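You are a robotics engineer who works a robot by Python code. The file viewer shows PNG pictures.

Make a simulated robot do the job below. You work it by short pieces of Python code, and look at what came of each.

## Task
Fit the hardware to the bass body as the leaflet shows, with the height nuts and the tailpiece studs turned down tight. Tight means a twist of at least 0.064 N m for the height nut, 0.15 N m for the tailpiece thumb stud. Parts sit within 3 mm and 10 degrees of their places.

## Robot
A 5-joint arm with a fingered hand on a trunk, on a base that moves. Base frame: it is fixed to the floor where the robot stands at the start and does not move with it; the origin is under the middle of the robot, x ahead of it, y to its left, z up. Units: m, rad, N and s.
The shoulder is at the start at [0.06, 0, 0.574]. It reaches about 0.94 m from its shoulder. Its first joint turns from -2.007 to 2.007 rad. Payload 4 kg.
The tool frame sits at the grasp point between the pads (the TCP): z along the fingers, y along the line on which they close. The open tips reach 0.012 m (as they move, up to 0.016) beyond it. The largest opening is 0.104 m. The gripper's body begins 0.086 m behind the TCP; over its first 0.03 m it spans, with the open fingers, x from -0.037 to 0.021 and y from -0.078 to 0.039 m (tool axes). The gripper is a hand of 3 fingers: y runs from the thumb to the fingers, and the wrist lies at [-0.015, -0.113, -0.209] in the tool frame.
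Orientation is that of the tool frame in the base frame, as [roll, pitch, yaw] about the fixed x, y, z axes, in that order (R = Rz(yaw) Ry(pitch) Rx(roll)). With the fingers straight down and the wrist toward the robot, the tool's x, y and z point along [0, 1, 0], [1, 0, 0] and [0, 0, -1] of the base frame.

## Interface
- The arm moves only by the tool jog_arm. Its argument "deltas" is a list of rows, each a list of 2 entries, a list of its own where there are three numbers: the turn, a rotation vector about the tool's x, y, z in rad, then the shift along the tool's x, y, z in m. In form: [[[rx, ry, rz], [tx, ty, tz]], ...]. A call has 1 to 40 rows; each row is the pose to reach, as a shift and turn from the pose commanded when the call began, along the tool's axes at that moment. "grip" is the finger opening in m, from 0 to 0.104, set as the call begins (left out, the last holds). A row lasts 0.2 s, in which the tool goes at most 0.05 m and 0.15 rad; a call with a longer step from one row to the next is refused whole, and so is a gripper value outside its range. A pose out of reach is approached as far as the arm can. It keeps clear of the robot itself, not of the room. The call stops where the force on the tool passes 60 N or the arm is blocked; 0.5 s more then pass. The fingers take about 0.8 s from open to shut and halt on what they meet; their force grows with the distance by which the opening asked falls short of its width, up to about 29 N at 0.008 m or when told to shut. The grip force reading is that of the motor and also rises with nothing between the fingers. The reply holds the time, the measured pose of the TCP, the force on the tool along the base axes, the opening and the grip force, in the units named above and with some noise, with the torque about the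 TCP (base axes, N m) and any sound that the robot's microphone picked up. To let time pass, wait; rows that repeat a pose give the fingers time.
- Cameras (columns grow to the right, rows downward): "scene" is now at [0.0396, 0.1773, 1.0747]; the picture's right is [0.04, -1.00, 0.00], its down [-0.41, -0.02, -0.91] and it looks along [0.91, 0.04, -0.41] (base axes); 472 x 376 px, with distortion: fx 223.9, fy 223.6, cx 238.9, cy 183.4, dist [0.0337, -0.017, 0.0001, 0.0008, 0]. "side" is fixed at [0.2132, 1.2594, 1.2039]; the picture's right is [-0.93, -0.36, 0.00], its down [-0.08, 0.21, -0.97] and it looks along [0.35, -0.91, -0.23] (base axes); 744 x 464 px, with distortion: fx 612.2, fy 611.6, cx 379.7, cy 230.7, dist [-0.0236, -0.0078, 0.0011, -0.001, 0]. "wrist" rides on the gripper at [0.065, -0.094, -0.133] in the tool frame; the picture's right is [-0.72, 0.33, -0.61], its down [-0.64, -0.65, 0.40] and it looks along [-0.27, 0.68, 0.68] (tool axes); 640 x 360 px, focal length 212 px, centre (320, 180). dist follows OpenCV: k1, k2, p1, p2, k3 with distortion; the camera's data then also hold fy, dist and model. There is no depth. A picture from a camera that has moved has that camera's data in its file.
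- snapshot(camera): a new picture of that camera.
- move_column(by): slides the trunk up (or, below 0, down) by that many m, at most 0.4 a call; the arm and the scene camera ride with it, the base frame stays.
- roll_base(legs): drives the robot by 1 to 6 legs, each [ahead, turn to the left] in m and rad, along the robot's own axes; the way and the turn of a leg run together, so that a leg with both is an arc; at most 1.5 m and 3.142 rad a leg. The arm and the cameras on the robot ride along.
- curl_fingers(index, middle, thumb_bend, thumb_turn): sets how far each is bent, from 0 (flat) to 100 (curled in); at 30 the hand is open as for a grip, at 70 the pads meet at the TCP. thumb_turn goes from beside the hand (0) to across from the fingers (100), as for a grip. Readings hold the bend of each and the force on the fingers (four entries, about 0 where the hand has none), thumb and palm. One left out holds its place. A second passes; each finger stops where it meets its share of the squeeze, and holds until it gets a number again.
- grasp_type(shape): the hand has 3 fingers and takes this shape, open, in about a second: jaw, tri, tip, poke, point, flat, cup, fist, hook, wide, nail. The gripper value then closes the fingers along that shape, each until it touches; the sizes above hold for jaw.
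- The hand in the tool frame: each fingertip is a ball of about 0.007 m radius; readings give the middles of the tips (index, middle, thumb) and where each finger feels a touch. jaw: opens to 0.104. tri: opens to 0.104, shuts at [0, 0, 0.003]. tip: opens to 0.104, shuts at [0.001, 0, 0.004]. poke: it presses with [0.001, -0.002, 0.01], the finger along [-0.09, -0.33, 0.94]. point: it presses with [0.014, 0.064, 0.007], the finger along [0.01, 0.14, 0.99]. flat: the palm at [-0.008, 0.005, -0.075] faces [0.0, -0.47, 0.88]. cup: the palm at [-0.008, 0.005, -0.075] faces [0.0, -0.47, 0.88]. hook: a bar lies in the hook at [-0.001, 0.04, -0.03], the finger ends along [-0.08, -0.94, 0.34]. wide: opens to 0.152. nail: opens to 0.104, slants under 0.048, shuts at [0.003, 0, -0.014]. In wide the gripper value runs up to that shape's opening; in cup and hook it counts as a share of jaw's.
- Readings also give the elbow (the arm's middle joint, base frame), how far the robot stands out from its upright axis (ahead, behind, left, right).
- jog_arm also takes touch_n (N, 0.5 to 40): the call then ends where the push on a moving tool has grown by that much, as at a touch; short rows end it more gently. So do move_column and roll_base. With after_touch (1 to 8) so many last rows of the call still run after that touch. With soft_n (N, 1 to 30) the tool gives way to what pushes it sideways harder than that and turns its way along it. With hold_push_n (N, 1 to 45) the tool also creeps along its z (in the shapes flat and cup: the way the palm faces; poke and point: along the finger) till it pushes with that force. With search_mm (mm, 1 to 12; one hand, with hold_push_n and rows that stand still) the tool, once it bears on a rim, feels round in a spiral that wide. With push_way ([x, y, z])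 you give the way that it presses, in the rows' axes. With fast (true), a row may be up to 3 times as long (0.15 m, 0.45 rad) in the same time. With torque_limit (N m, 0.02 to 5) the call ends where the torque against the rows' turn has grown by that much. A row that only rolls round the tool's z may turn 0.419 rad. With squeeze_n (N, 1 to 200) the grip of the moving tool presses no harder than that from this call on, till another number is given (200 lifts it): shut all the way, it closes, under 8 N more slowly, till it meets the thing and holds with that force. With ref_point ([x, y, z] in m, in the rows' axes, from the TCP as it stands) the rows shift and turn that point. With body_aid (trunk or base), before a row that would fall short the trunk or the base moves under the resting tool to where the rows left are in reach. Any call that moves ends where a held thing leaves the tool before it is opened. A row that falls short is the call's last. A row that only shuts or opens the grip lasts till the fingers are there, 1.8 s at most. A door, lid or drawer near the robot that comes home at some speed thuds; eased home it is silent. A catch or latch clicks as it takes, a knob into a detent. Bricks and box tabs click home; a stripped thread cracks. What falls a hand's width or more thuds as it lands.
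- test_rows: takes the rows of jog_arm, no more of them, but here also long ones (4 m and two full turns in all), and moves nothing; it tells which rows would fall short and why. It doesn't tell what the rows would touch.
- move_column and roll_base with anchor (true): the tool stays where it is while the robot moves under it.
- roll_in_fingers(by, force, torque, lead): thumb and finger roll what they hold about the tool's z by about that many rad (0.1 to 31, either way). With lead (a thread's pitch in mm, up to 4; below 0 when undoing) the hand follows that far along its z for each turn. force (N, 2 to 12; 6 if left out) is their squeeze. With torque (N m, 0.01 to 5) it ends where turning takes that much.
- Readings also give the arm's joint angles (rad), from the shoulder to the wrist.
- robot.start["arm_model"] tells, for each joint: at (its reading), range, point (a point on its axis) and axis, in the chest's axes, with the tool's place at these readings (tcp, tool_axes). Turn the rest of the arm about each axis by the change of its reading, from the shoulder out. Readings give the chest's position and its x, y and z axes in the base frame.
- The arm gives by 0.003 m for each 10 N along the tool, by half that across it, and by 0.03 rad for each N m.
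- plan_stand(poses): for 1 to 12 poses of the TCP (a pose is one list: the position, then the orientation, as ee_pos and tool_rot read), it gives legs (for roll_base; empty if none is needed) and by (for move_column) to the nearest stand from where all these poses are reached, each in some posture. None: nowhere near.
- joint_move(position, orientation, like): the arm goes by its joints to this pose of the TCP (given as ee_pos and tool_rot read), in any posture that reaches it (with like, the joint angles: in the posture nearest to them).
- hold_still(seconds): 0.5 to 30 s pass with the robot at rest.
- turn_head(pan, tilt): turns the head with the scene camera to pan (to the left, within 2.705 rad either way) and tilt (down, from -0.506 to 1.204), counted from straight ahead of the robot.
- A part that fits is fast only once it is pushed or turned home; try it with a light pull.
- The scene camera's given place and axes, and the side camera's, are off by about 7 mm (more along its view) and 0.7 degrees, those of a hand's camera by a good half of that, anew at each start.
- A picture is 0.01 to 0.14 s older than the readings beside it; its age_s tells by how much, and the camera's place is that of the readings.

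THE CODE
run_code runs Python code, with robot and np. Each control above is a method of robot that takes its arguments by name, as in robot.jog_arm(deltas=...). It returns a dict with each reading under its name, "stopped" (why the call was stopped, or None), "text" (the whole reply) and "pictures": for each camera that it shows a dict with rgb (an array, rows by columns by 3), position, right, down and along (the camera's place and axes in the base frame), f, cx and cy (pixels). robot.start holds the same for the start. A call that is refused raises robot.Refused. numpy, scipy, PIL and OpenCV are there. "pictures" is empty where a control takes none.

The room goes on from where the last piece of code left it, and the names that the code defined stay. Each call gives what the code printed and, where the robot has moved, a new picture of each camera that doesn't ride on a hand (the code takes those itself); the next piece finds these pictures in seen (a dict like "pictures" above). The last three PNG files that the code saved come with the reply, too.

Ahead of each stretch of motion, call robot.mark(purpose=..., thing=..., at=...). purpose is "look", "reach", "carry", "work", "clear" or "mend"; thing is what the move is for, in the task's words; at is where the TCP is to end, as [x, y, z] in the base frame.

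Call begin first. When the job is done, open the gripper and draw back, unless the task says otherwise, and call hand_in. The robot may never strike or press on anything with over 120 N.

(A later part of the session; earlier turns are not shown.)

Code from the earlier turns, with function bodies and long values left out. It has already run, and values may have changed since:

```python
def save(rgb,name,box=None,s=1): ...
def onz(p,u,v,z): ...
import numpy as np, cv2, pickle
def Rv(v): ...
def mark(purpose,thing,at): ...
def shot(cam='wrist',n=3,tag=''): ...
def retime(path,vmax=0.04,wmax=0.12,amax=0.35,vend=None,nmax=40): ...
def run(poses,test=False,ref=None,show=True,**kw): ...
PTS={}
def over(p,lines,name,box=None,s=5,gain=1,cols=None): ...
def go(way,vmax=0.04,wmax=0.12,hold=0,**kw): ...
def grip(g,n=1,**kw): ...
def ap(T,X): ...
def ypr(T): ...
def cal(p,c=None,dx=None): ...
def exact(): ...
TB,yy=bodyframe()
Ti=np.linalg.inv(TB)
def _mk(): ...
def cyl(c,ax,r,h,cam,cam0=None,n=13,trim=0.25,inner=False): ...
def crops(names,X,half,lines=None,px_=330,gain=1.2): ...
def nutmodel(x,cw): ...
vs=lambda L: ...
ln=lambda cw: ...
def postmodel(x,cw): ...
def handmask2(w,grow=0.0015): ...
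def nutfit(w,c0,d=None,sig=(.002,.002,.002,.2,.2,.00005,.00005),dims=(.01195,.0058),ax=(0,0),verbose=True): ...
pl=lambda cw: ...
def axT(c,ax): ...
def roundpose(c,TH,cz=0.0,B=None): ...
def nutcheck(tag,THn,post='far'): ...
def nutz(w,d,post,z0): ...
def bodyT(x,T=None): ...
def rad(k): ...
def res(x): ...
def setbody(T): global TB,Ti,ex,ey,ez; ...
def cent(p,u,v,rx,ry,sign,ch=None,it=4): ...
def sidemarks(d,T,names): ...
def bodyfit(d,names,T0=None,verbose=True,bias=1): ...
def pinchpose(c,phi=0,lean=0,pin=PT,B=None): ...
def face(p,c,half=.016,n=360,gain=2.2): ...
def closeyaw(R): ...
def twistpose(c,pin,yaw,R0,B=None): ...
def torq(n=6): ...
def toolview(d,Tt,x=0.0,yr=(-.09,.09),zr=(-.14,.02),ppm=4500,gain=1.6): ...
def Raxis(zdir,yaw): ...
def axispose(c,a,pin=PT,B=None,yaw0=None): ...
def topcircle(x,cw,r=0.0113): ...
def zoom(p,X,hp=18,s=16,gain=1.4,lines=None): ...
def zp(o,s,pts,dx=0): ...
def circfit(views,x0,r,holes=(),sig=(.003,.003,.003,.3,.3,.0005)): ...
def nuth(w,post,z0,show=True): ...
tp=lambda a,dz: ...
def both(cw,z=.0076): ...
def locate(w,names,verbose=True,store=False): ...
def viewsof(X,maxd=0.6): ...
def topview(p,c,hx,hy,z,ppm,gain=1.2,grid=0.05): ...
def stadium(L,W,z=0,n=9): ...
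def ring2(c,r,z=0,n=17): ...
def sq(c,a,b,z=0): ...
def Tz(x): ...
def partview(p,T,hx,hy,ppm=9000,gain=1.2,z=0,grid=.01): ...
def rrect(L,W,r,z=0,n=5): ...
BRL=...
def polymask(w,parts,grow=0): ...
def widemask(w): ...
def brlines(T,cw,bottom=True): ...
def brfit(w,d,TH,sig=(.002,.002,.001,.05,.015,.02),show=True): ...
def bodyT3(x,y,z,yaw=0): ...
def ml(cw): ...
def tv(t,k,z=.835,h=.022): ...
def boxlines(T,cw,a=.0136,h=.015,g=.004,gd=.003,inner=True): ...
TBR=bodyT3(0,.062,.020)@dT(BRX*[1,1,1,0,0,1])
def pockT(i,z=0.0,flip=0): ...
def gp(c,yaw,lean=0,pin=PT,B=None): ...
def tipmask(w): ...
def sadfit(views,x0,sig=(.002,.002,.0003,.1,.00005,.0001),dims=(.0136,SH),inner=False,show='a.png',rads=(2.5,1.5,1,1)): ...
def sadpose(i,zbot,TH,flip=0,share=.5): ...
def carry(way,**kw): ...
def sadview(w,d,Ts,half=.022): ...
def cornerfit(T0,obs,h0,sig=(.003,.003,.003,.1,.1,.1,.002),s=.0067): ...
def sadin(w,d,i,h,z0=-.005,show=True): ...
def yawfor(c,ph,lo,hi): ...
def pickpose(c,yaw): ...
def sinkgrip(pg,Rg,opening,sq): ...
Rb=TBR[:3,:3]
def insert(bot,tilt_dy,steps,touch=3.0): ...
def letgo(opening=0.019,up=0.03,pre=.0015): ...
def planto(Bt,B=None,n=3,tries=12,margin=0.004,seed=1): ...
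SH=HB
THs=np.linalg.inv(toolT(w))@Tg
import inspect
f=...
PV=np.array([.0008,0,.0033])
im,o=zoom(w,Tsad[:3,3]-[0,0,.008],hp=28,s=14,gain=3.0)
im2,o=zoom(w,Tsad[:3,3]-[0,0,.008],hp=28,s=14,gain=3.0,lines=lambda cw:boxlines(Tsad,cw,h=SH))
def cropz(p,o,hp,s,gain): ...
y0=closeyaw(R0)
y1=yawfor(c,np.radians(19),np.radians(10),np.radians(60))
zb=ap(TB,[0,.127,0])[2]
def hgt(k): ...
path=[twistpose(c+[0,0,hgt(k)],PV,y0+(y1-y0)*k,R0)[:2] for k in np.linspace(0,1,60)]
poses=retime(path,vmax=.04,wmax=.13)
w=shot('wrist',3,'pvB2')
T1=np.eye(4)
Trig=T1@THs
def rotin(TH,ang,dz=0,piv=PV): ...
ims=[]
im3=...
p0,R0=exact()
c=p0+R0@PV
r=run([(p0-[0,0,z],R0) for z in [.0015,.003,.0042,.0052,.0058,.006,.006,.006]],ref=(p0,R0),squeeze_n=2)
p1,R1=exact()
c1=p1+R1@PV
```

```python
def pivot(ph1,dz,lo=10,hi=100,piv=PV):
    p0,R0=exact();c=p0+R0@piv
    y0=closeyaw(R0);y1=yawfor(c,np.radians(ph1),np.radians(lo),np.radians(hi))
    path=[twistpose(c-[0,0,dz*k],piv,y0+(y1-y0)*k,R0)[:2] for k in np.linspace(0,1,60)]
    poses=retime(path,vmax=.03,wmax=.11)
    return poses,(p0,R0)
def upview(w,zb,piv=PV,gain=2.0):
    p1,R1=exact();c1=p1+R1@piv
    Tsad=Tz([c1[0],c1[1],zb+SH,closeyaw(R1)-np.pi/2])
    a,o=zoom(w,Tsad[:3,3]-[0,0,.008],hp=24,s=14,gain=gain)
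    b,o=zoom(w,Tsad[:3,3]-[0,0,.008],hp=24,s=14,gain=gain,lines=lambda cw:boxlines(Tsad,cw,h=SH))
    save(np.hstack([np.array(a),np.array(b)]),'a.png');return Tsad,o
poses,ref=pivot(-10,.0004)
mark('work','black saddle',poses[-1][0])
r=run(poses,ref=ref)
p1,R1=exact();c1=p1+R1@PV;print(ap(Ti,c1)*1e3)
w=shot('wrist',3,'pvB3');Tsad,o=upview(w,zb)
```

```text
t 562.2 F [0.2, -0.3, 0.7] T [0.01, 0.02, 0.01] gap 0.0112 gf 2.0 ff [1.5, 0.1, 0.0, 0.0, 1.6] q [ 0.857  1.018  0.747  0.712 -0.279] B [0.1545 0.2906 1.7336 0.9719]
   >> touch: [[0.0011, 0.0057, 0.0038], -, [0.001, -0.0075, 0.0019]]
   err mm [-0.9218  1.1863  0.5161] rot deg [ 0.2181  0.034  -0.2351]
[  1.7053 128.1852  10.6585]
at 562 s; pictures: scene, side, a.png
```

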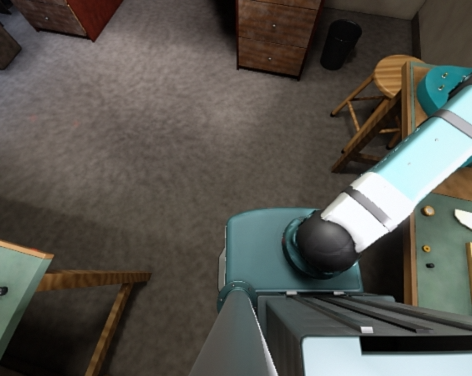

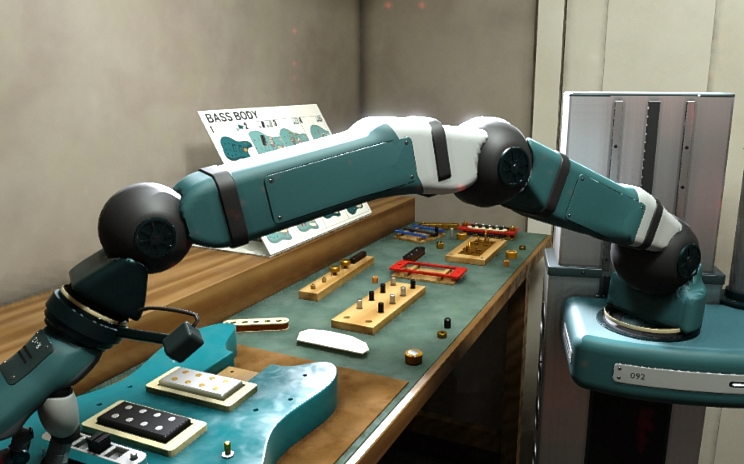

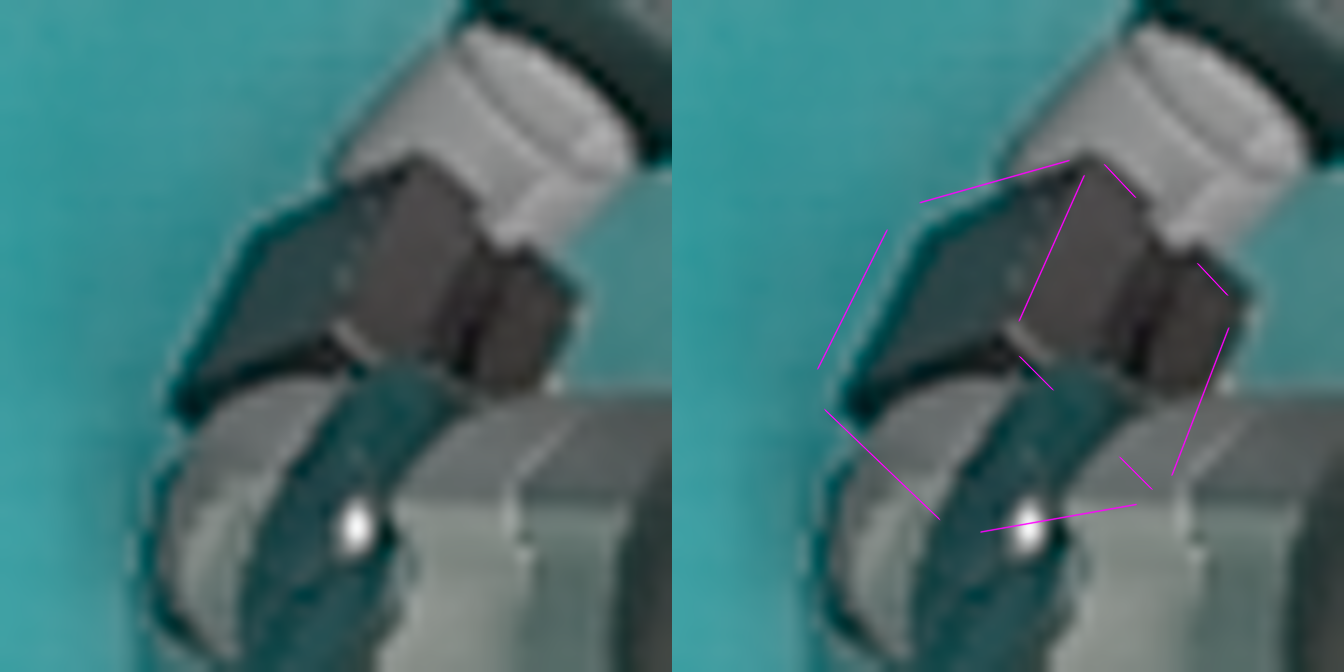

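```python
poses,ref=pivot(-35,.0005)
mark('work','black saddle',poses[-1][0])
r=run(poses,ref=ref,squeeze_n=1.2)
p1,R1=exact();c1=p1+R1@PV;print(ap(Ti,c1)*1e3)
w=shot('wrist',3,'pvB4');Tsad,o=upview(w,zb,gain=3)
```

```text
t 564.3 F [0.2, -0.3, -0.4] T [-0.01, -0.03, 0.04] gap 0.0094 gf 2.1 ff [0.8, 0.1, 0.0, 0.1, 0.7] q [ 0.827  0.86   1.122  0.302 -0.86 ] B [0.1545 0.2905 1.7337 0.972 ]
   >> touch: [[0.0004, 0.0074, 0.0038], -, [-0.0003, -0.0067, 0.0026]]
   err mm [-0.6324 -0.0806  0.0964] rot deg [ 0.1142 -0.056   0.0175]
[  1.7445 127.2416  10.2784]
at 564 s; pictures: scene, side, a.png
```

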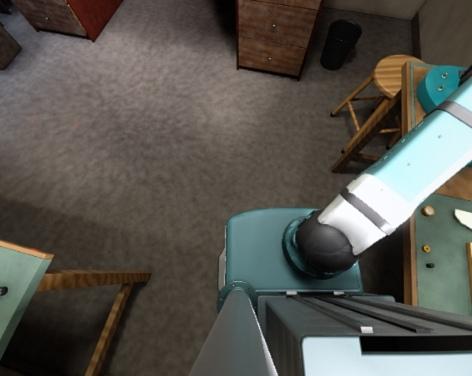

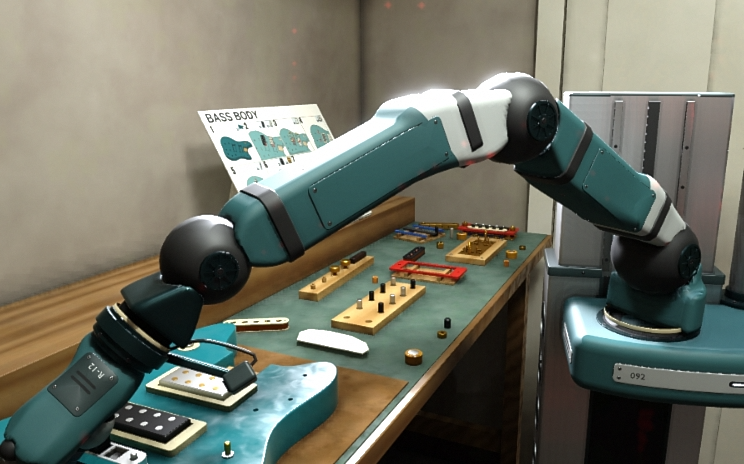

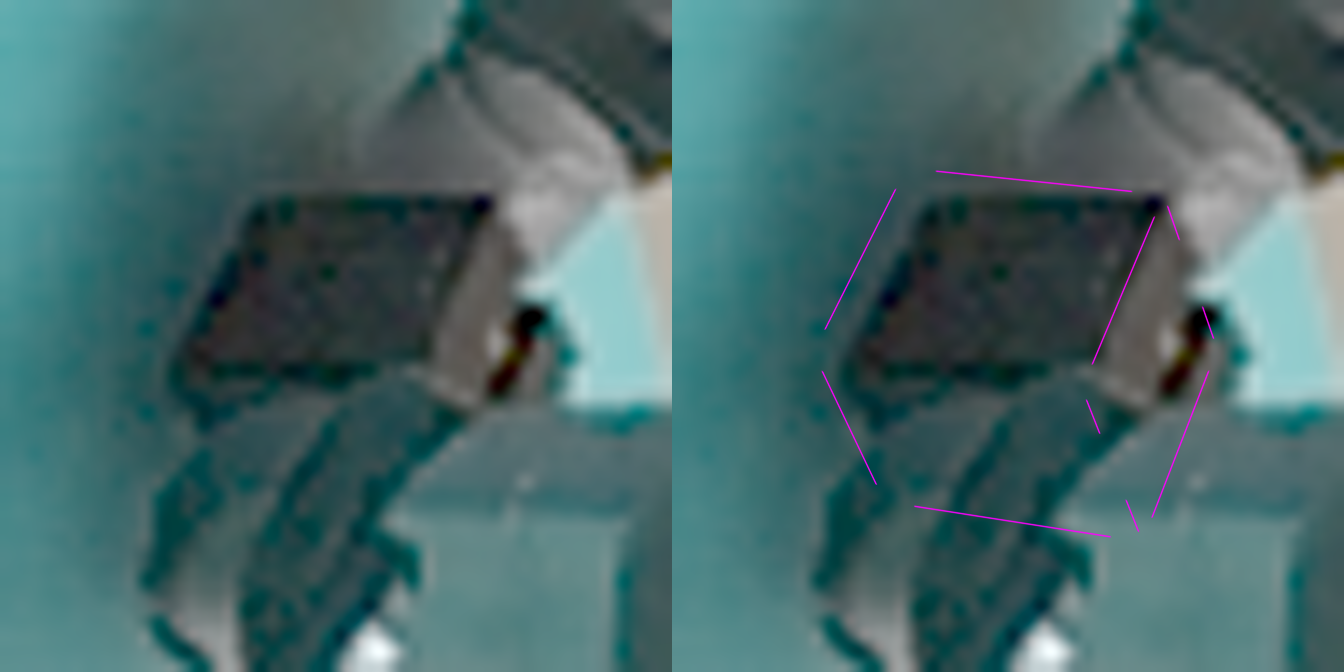

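```python
p0,R0=exact()
mark('reach','black saddle',p0+[0,0,.0033])
r=run([(p0+[0,0,z],R0) for z in [.0006,.0012,.0024,.0032,.0033]],ref=(p0,R0),grip=.019,squeeze_n=5)
p1,R1=exact();c1=p1+R1@PV;print(ap(Ti,c1)*1e3)
w=shot('wrist',3,'pvB5');Tsad,o=upview(w,zb,gain=3)
```

```text
t 566.3 F [0.1, 0.6, 0.8] T [0.04, 0.03, 0.01] gap 0.019 gf 0.0 ff [0.1, 0.1, 0.0, 0.1, 0.0] q [ 0.827  0.857  1.115  0.311 -0.86 ] B [0.1545 0.2906 1.7337 0.972 ]
   err mm [ 0.8741  1.2651 -0.1238] rot deg [ 0.0621 -0.0148 -0.0274]
[  2.2728 128.022   14.019 ]
at 566 s; pictures: scene, side, a.png
```

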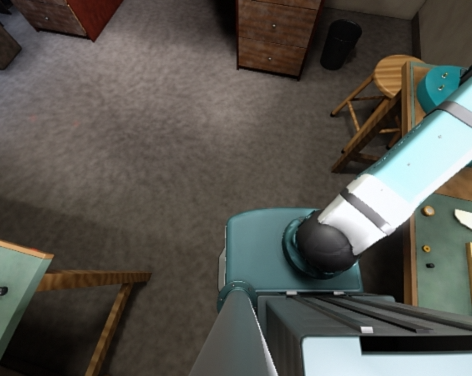

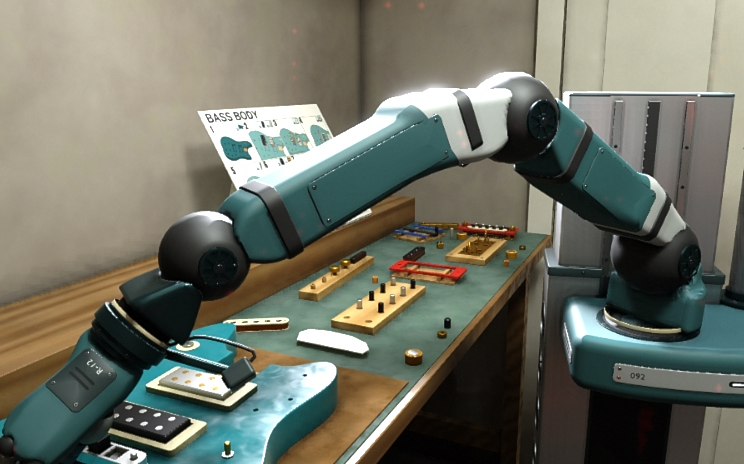

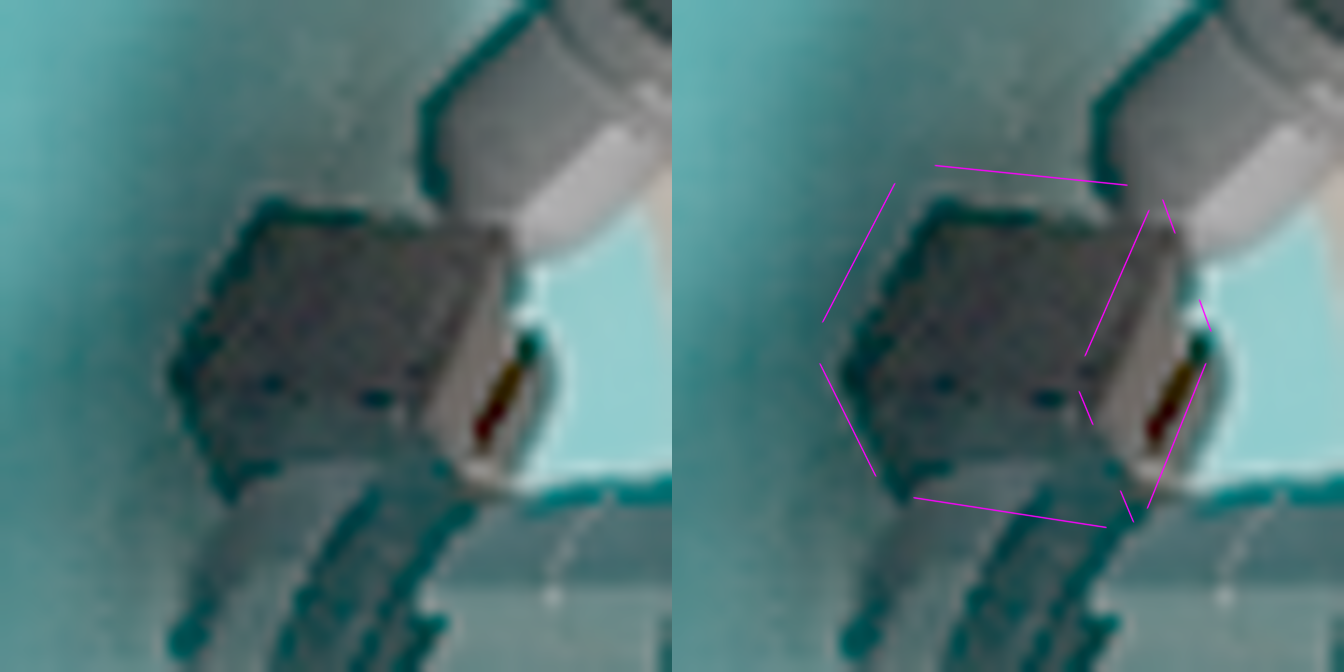

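```python
cw_=cal(w)
def zpt(o,s,u,v): return o[0]+(u+.5)/s-.5,o[1]+(v+.5)/s-.5
pts=[]
for (u,v),z in [((172,378),0),((263,202),0),((232,498),0),((506,229),SH),((420,405),SH)]:
    X=onz(cw_,*zpt(o,14,u,v),zb+z);pts.append(X);print((ap(Ti,X)*1e3).round(1))
print(zp(o,14,[(172,378)]),zpt(o,14,172,378))
x=sadfit([(cw_,tipmask(w),1)],np.array([c1[0]+.001,c1[1]-.002,zb+SH,closeyaw(R1)-np.pi/2,0,0])) if False else None
```

```text
[  0.2 122.4   0. ]
[ -0.1 135.8   0. ]
[ 11.6 122.8   0. ]
[ -0.7 135.2  16.3]
[ -1.4 121.7  16.3]
[[296.8214 224.5357]] (296.82142857142856, 224.53571428571428)
at 566 s; pictures: none, as the robot has not moved
```

```python
try:
    print(locate(w,['bu_n']))
except Exception as e: print(e)
ln=[ap(TB,np.array([[sx*.042+.0048*np.cos(a),.118+.0048*np.sin(a),.0025] for a in np.linspace(0,2*np.pi,25)])) for sx in(-1,1)]
over(cw_,ln+[ap(TBR,l) for l in BRL],'a.png',(180,160,360,360),6,1.8)
print(PTS['bu_n'],ap(Ti,PTS['bu_n']))
```

```text
bu_n [0.5 0.6] 83
   located 1 dx [ 0.28 -0.24  0.22] res 0.03
None
[0.5945 0.9441 0.8671] [-0.0422  0.1177  0.0028]
at 566 s; pictures: a.png
```

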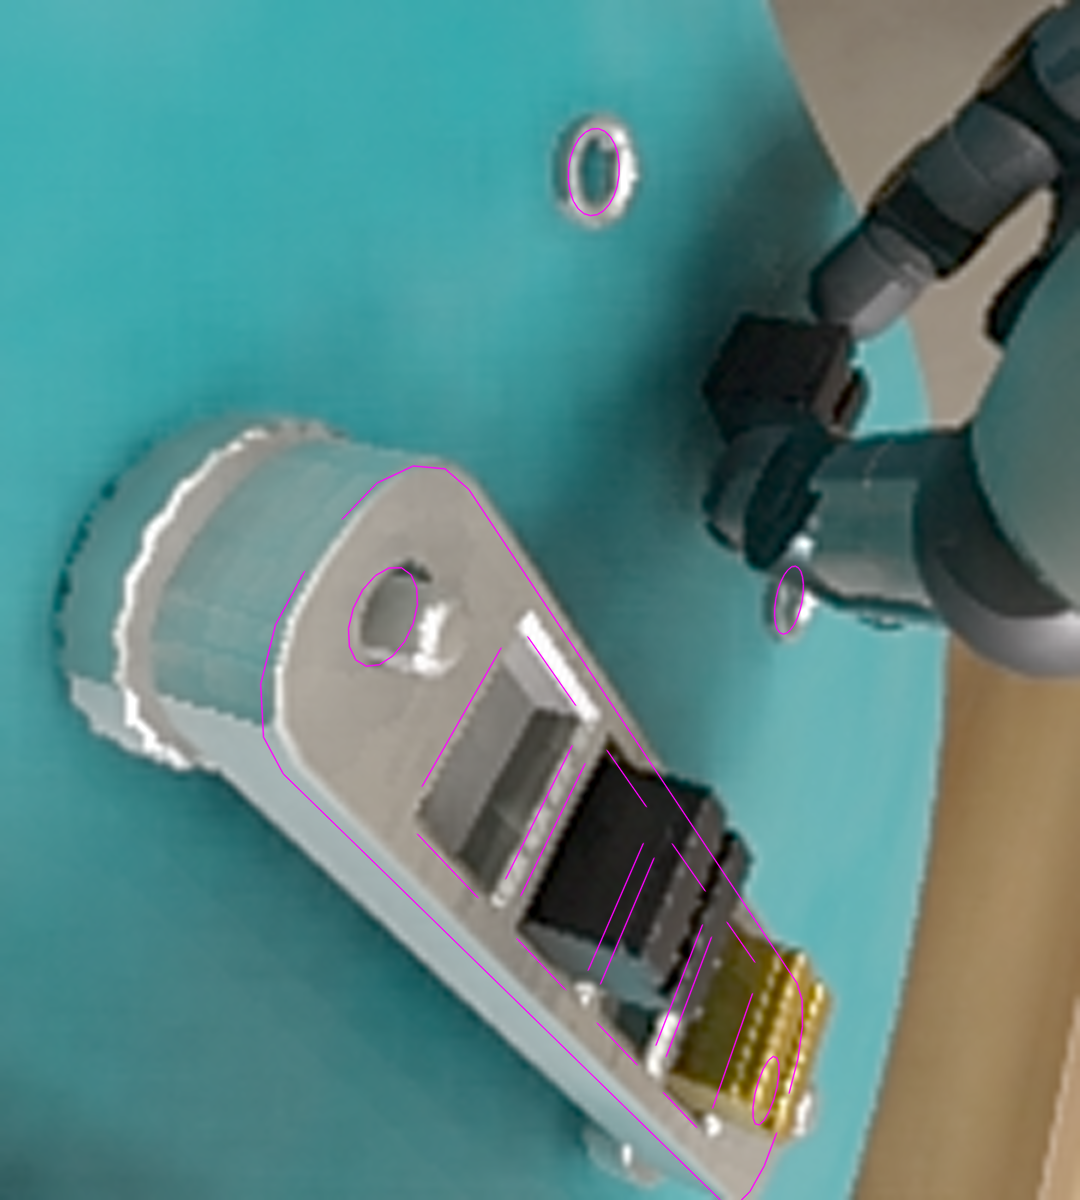

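```python
p0,R0=exact();c=p0+R0@PV
tgt=ap(TB,[.0052,.1286,.0137]);dl=tgt-c;print(dl*1e3)
mark('reach','black saddle',p0+dl)
r=run([(p0+dl*k,R0) for k in [.5,.9,1]],ref=(p0,R0))
r=grip(0,n=3,squeeze_n=5)
p1,R1=exact();c1=p1+R1@PV;print(ap(Ti,c1)*1e3)
w=shot('wrist',3,'pvB6');Tsad,o=upview(w,zb,gain=3)
```

```text
[3.0576 0.6723 0.0266]
t 567.1 F [0.2, -0.8, -0.8] T [0.0, -0.01, 0.0] gap 0.019 gf 0.0 ff [0.0, 0.1, 0.0, 0.0, 0.1] q [ 0.829  0.867  1.1    0.316 -0.862] B [0.1546 0.2906 1.7337 0.972 ]
   err mm [-0.0466 -0.2188  0.0536] rot deg [-0.0884 -0.0576 -0.0561]
t 568.6 F [0.0, -0.2, -0.1] T [0.03, -0.02, 0.05] gap 0.0073 gf 5.2 ff [5.4, 0.0, 0.0, 0.1, 5.3] q [ 0.829  0.866  1.1    0.318 -0.862] B [0.1545 0.2906 1.7337 0.972 ]
   >> mean force: [-0.08, -0.05, 0.53] | touch: [[0.001, 0.0058, 0.0034], -, [-0.0002, -0.0076, 0.0025]]
   tips [[0.001, 0.0109, 0.0049], [-0.0088, -0.0035, -0.0547], [-0.0004, -0.0137, 0.003]] ff [5.4, 0.0, 0.0, 0.1, 5.3, 0.0]
[  4.8571 128.8827  14.0093]
at 569 s; pictures: scene, side, a.png
```

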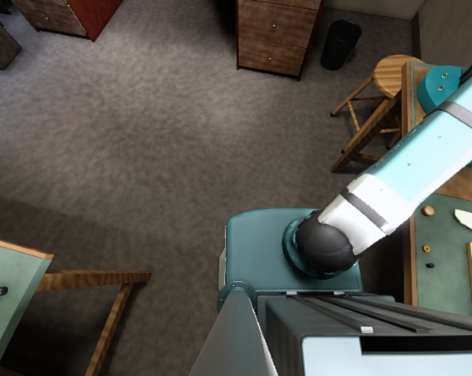

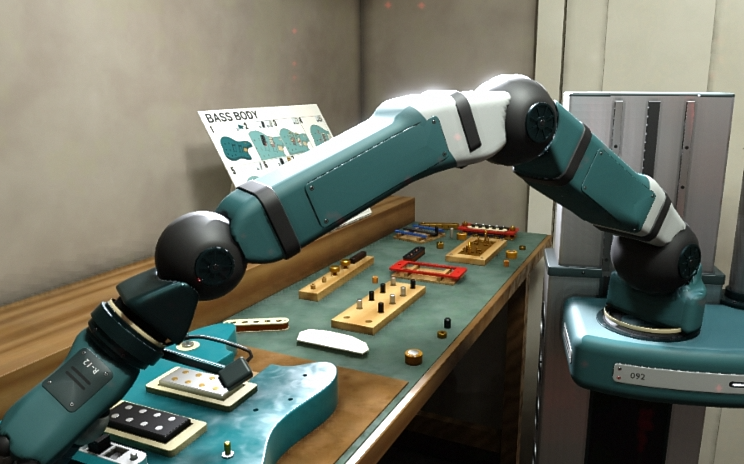

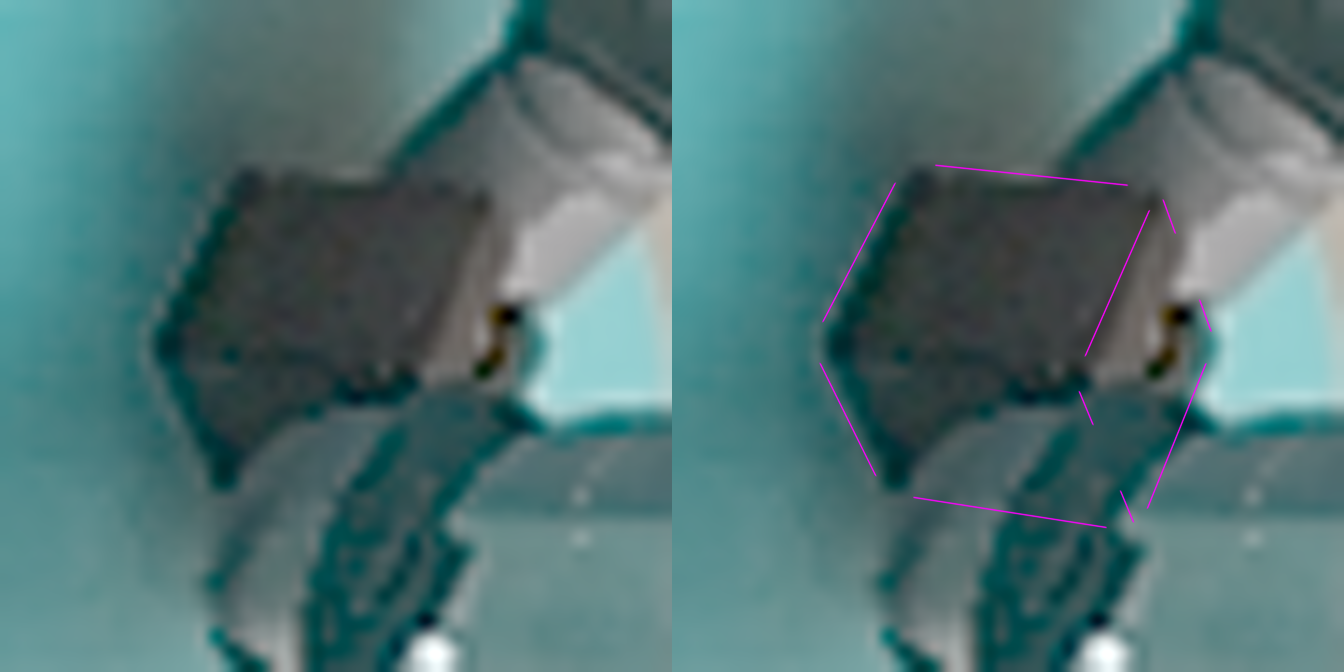

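```python
T1=np.eye(4);T1[:3,:3]=R1;T1[:3,3]=p1
Tsad=Tz([c1[0]+.0003,c1[1]-.0003,zb+SH,closeyaw(R1)-np.pi/2])
THs=np.linalg.inv(T1)@Tsad;print(THs.round(4))
ph_,Rh_=sadpose(3,.013,THs,0)
print(ph_,np.degrees(closeyaw(Rh_)))
way=[(p1+[0,0,.02],R1),(np.r_[(p1[:2]*.6+ph_[:2]*.4),ph_[2]+.003],R1),(ph_,Rh_)]
mark('carry','black saddle',ph_)
r=go(way,vmax=.025)
w=shot('wrist',3,'hB');d=shot('side',3,'hBd')
p1,R1=exact();T1[:3,:3]=R1;T1[:3,3]=p1;Ts=T1@THs
sadview(w,d,Ts)
```

```text
[[-0.8185  0.0006 -0.5744 -0.0008]
 [ 0.      1.      0.001  -0.0003]
 [ 0.5744  0.0009 -0.8185  0.0016]
 [ 0.      0.      0.      1.    ]]
   tilt -0.83 yaw -0.78 deg left
[0.6415 0.8869 0.9144] 86.61357141067994
t 570.3 F [-0.2, 0.3, 0.2] T [-0.03, 0.02, 0.0] gap 0.0073 gf 4.4 ff [5.2, 0.1, 0.0, 0.1, 5.2] q [ 0.885  0.668  1.354  0.26  -0.88 ] B [0.1545 0.2905 1.7337 0.972 ]
   >> touch: [[0.0011, 0.006, 0.004], -, [-0.0004, -0.0072, 0.0026]]
   at [0.641  0.8869 0.9137] err mm [-0.4547 -0.0314 -0.6302] deg [-0.031   0.0985  0.0157]
saddle bottom in bridge [ 9.  -0.1 12.4] ypr [-0.8 -0.6 -0.5]
at 570 s; pictures: scene, side, a.png
```

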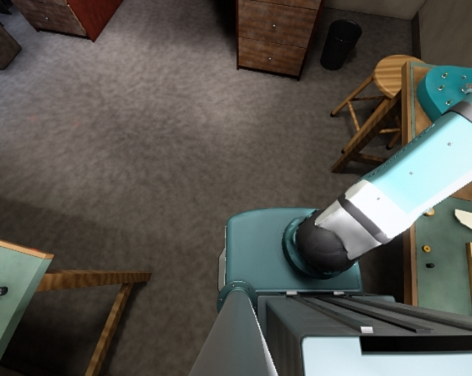

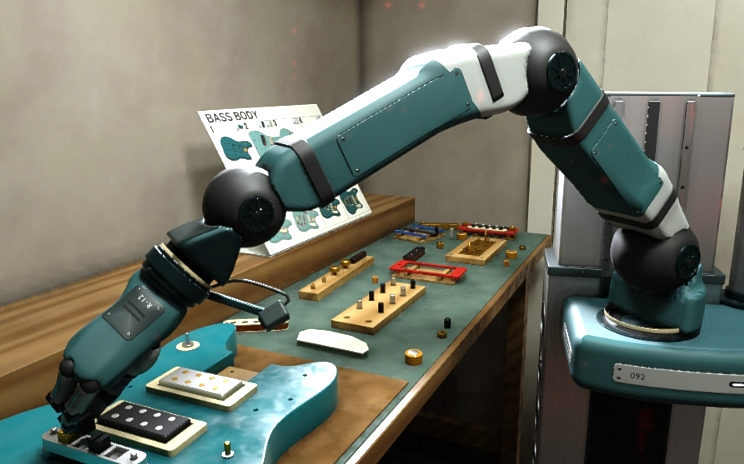

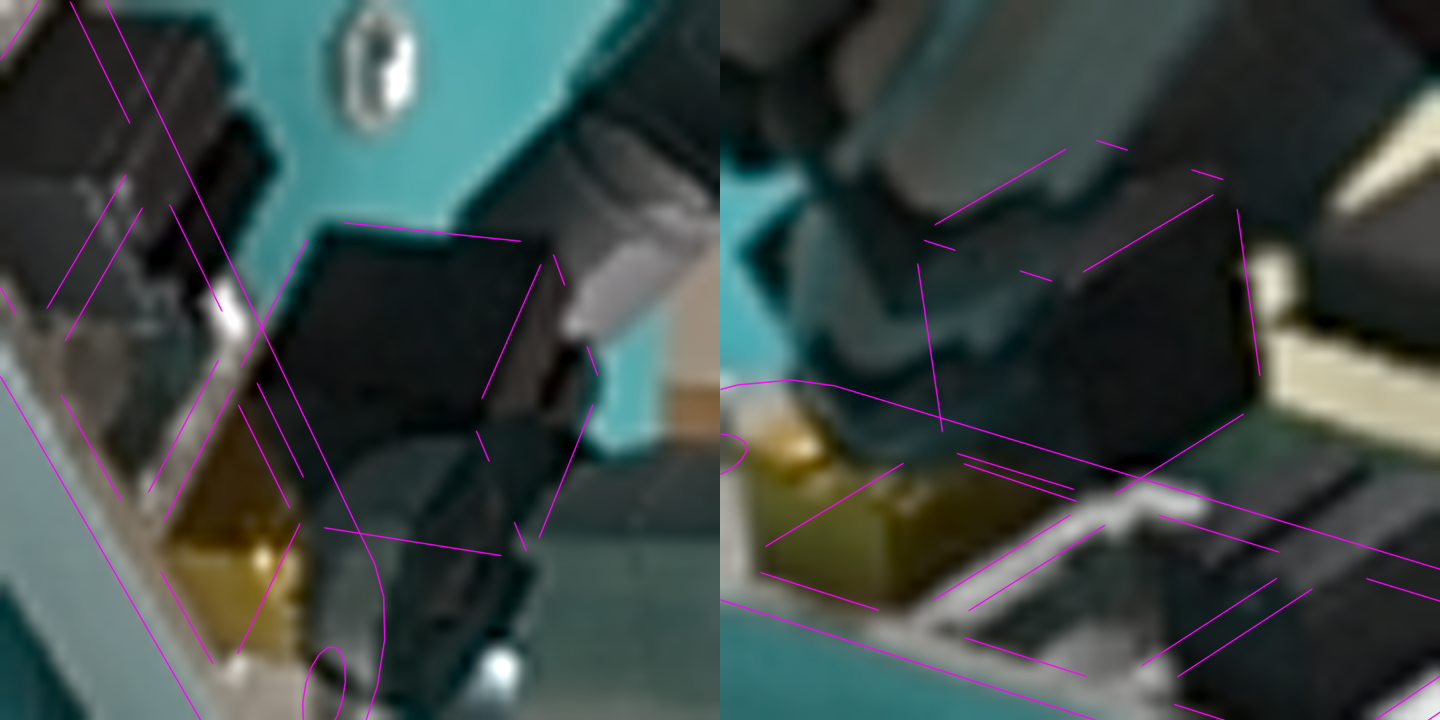

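```python
mark('carry','black saddle',p1-[0,0,.016])
r=insert(np.array([9.4,-.2,12.4])*1e-3,0,[(9.5,0,8),(9.5,0,4),(9.5,0,1.5),(9.5,0,-.5),(9.5,0,-2.3),(9.5,0,-3.8)],touch=2.5)
w=shot('wrist',3,'iB');d=shot('side',3,'iBd')
p1,R1=exact();T1[:3,:3]=R1;T1[:3,3]=p1;Ts=T1@THs
sadview(w,d,Ts)
```

```text
t 572.0 F [1.3, 0.7, 2.3] T [-0.02, -0.04, 0.02] gap 0.0073 gf 5.0 ff [5.8, 0.1, 0.2, 0.1, 5.2] q [ 0.885  0.684  1.368  0.23  -0.88 ] B [0.1545 0.2906 1.7336 0.972 ]
   >> touch: [[0.0015, 0.0072, 0.0049], -, [-0.0006, -0.0068, 0.0031]]
   err mm [-1.0352  0.2506  1.3566] rot deg [-0.0129  0.0414 -0.0541]
saddle bottom in bridge [ 9.1 -0.3 -2.1] ypr [-0.8 -0.6 -0.5]
at 572 s; pictures: scene, side, a.png
```

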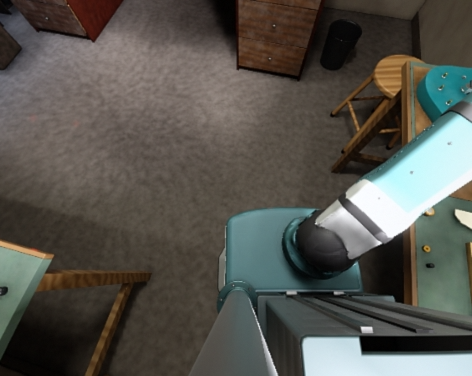

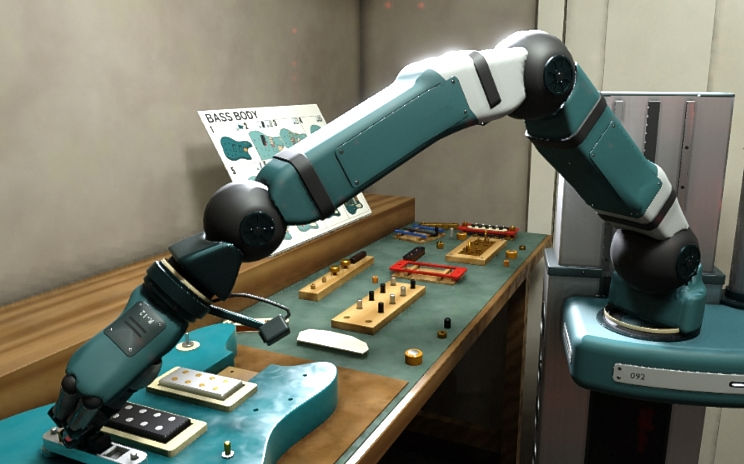

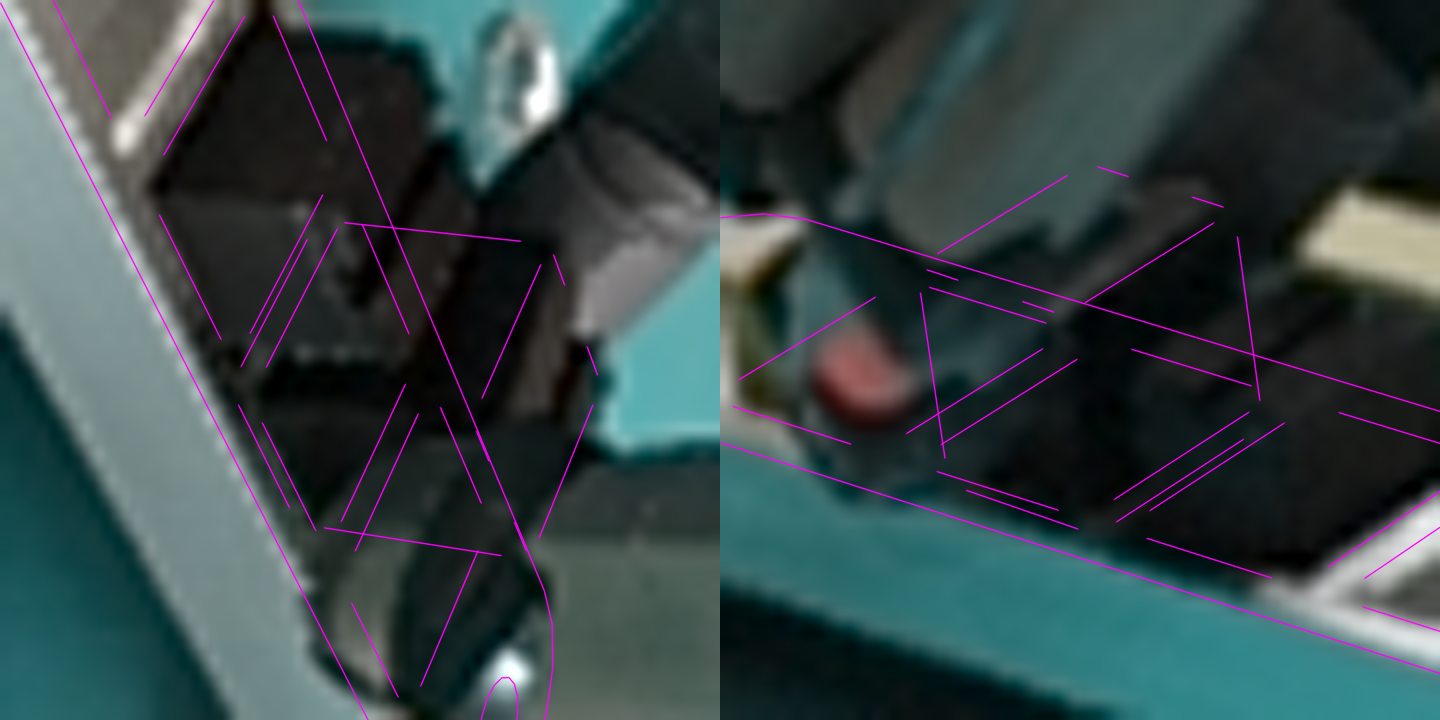

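```python
f=np.mean([np.array(robot.snapshot(camera='scene')['contact_force']) for _ in range(4)],0);print(f)
im,o=zoom(w,Ts[:3,3]-[0,0,.012],hp=30,s=12,gain=4)
im2,o2=zoom(d,Ts[:3,3]-[0,0,.012],hp=30,s=12,gain=4)
save(np.hstack([np.array(im),np.array(im2)]),'a.png')
```

```text
Traceback (most recent call last):
  File "code196", line 1, in <module>
    f=np.mean([np.array(robot.snapshot(camera='scene')['contact_force']) for _ in range(4)],0);print(f)
                        ~~~~~~~~~~~~~~~~~~~~~~~~~~~~~~^^^^^^^^^^^^^^^^^
KeyError: 'contact_force'
at 572 s; pictures: none, as the robot has not moved
```

```python
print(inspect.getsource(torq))
im,o=zoom(w,Ts[:3,3]-[0,0,.012],hp=30,s=12,gain=4)
im2,o2=zoom(d,Ts[:3,3]-[0,0,.012],hp=30,s=12,gain=4)
save(np.hstack([np.array(im),np.array(im2)]),'a.png')
```

```text
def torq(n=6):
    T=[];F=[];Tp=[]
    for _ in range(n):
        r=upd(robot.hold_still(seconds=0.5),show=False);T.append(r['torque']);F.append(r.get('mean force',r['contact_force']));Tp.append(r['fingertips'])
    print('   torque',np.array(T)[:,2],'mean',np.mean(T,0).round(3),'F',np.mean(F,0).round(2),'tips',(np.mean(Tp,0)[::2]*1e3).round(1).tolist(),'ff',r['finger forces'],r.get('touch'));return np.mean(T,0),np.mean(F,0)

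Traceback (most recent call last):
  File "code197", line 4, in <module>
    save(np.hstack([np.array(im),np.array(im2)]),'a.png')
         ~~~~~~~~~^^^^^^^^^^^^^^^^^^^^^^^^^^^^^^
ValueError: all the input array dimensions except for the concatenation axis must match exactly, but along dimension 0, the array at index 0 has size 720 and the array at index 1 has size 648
at 572 s; pictures: none, as the robot has not moved
```

```python
save(np.array(im),'a.png');save(np.array(im2),'b.png')
```

```text
at 572 s; pictures: a.png, b.png
```

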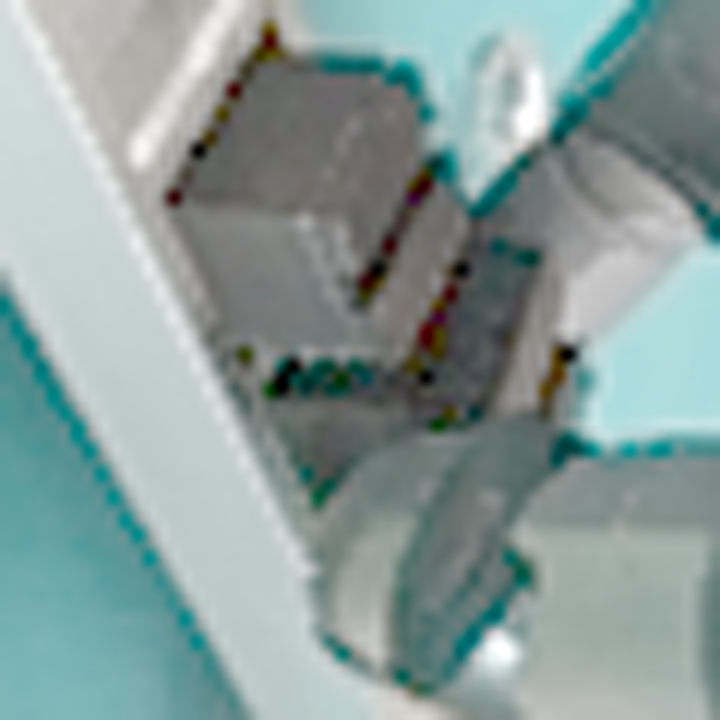

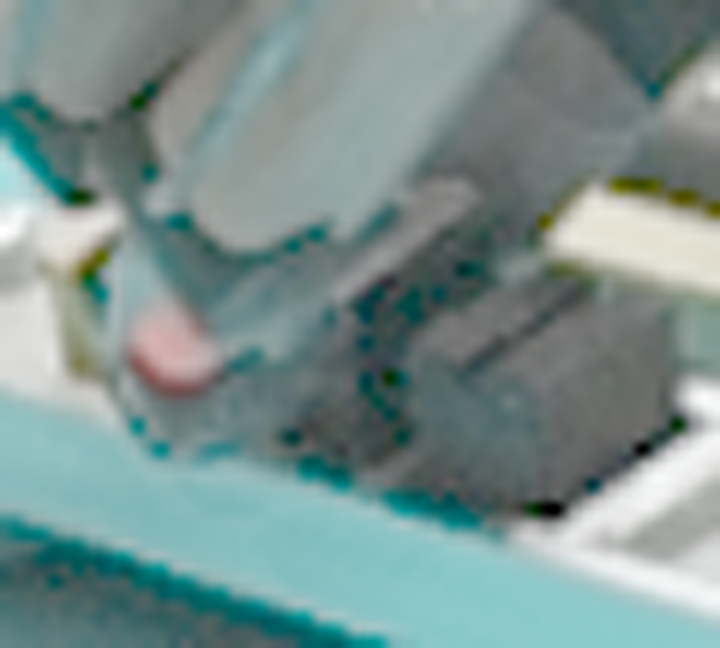

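```python
T_,F_=torq(2);print(Rb.T@F_)
```

```text
torque [ 0.   -0.02] mean [-0.015  0.    -0.01 ] F [0.3  0.32 0.44] tips [[1.0, 10.9, 4.9], [0.4, -13.1, 3.6]] ff [5.3, 0.1, 0.0, 0.0, 5.2, 0.1] [[0.001, 0.0069, 0.0039], None, [0.0, -0.0069, 0.003]]
[0.2899 0.3385 0.435 ]
at 573 s; pictures: scene, side
```

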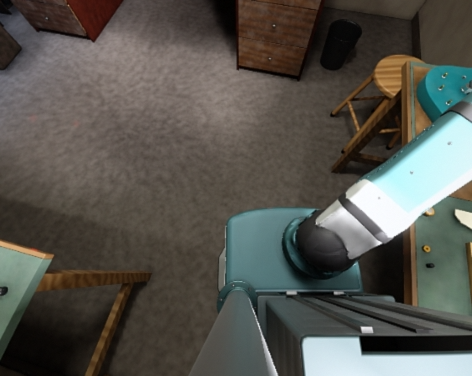

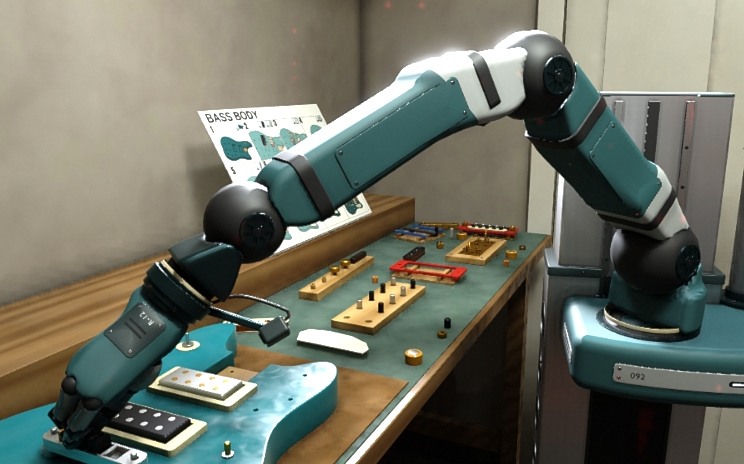

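```python
p1,R1=exact();T1[:3,:3]=R1;T1[:3,3]=p1;Ts=T1@THs
Tb=np.linalg.inv(TBR)@Ts;bot=ap(Tb,[0,0,-SH])*1e3;print(bot)
if bot[2]<-2.5:
    r=letgo(0.019,0.03,pre=.0005)
    w=shot('wrist',3,'lB');d=shot('side',3,'lBd')
    sadin(w,d,3,SH,z0=-.006)
```

```text
[ 8.8022 -0.4356 -2.5981]
t 575.5 F [-0.1, 0.2, 1.0] T [0.01, 0.0, 0.0] gap 0.0193 gf 0.1 ff [0.0, 0.1, 0.0, 0.0, 0.0] q [ 0.885  0.654  1.335  0.295 -0.88 ] B [0.1546 0.2906 1.7337 0.972 ]
   err mm [ 0.3061  1.0966 -0.2778] rot deg [0.0217 0.0426 0.0227]
Traceback (most recent call last):
  File "code200", line 6, in <module>
    sadin(w,d,3,SH,z0=-.006)
    ~~~~~^^^^^^^^^^^^^^^^^^^
  File "code162", line 6, in sadin
    V=[(cal(w),tipmask(w),1),(cal(d),None,.7)]
        ~~~^^^
TypeError: 'numpy.ndarray' object is not callable
at 576 s; pictures: scene, side
```

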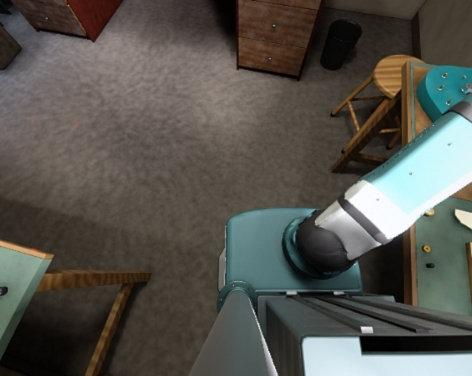

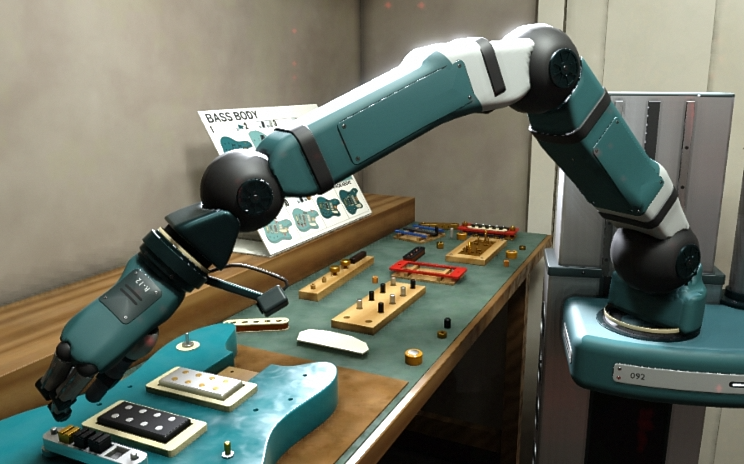

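```python
import dis,types
def names(f): 
    s=set(f.__code__.co_names)
    for k in f.__code__.co_consts:
        if isinstance(k,types.CodeType): s|=set(k.co_names)
    return s
users={}
for n_,f_ in list(globals().items()):
    if isinstance(f_,types.FunctionType):
        for nm in names(f_): users.setdefault(nm,[]).append(n_)
for nm in ['T_','F_','f','ph_','Rh_','ln','tgt','dl','T0_','T1','Tb','bot','zb','PV','hgt','o','im','w0','S','B','c','x','pts','way','path','yaw','ims','y0','y1','y87','Trig','names','users']:
    if nm in users: print(nm,users[nm][:12])
dis.dis(cal)
```

```text
T_ ['cal', 'dT', 'lvl', 'toolT', 'mount', 'onestand', 'keeptilt', 'axT', 'pockT']
S ['tv']
x ['minimize', 'ik', 'pnp', 'arcfor', 'planbase', 'fitpart', 'onestand', 'fitparam', 'bodyfit', 'circfit', '_locate', 'cornerfit']
y0 ['tp']
 17           RESUME                   0

 18           LOAD_FAST                0 (p)
              LOAD_CONST               1 ('cam')
              BINARY_SUBSCR
              LOAD_CONST               2 ('wrist')
              COMPARE_OP              88 (bool(==))
              POP_JUMP_IF_FALSE       33 (to L1)
              LOAD_GLOBAL              1 (withT + NULL)
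              LOAD_FAST                0 (p)
              LOAD_GLOBAL              3 (toolT + NULL)
              LOAD_FAST_LOAD_FAST      2 (p, dx)
              CALL                     2
              LOAD_GLOBAL              5 (mount + NULL)
              LOAD_FAST                1 (c)
              CALL                     1
              BINARY_OP                4 (@)
              CALL                     2
              RETURN_VALUE

 19   L1:     LOAD_GLOBAL              6 (np)
              LOAD_ATTR                9 (array + NULL|self)
              LOAD_FAST                0 (p)
              LOAD_CONST               3 ('right')
              BINARY_SUBSCR
              LOAD_FAST                0 (p)
              LOAD_CONST               4 ('down')
              BINARY_SUBSCR
              LOAD_FAST                0 (p)
              LOAD_CONST               5 ('along')
              BINARY_SUBSCR
              BUILD_LIST               3
              CALL                     1
              LOAD_ATTR               10 (T)
              STORE_FAST               3 (C)
              LOAD_GLOBAL              6 (np)
              LOAD_ATTR               12 (linalg)
              LOAD_ATTR               15 (svd + NULL|self)
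              LOAD_FAST                3 (C)
              CALL                     1
              UNPACK_SEQUENCE          3
              STORE_FAST_STORE_FAST   69 (u, _)
              STORE_FAST               6 (v)

 20           LOAD_GLOBAL              1 (withT + NULL)
              LOAD_FAST                0 (p)
              LOAD_GLOBAL             17 (T_ + NULL)
              LOAD_FAST                0 (p)
              LOAD_CONST               6 ('position')
              BINARY_SUBSCR
              LOAD_FAST_LOAD_FAST     70 (u, v)
              BINARY_OP                4 (@)
              CALL                     2
              LOAD_GLOBAL             19 (dT + NULL)
              LOAD_FAST                1 (c)
              POP_JUMP_IF_NOT_NONE    22 (to L2)
              LOAD_GLOBAL             20 (CAL)
              LOAD_FAST                0 (p)
              LOAD_CONST               1 ('cam')
              BINARY_SUBSCR
              BINARY_SUBSCR
              CALL                     1
              BINARY_OP                4 (@)
              CALL                     2
              RETURN_VALUE
      L2:     LOAD_FAST                1 (c)
              CALL                     1
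              BINARY_OP                4 (@)
              CALL                     2
              RETURN_VALUE
at 576 s; pictures: none, as the robot has not moved
```

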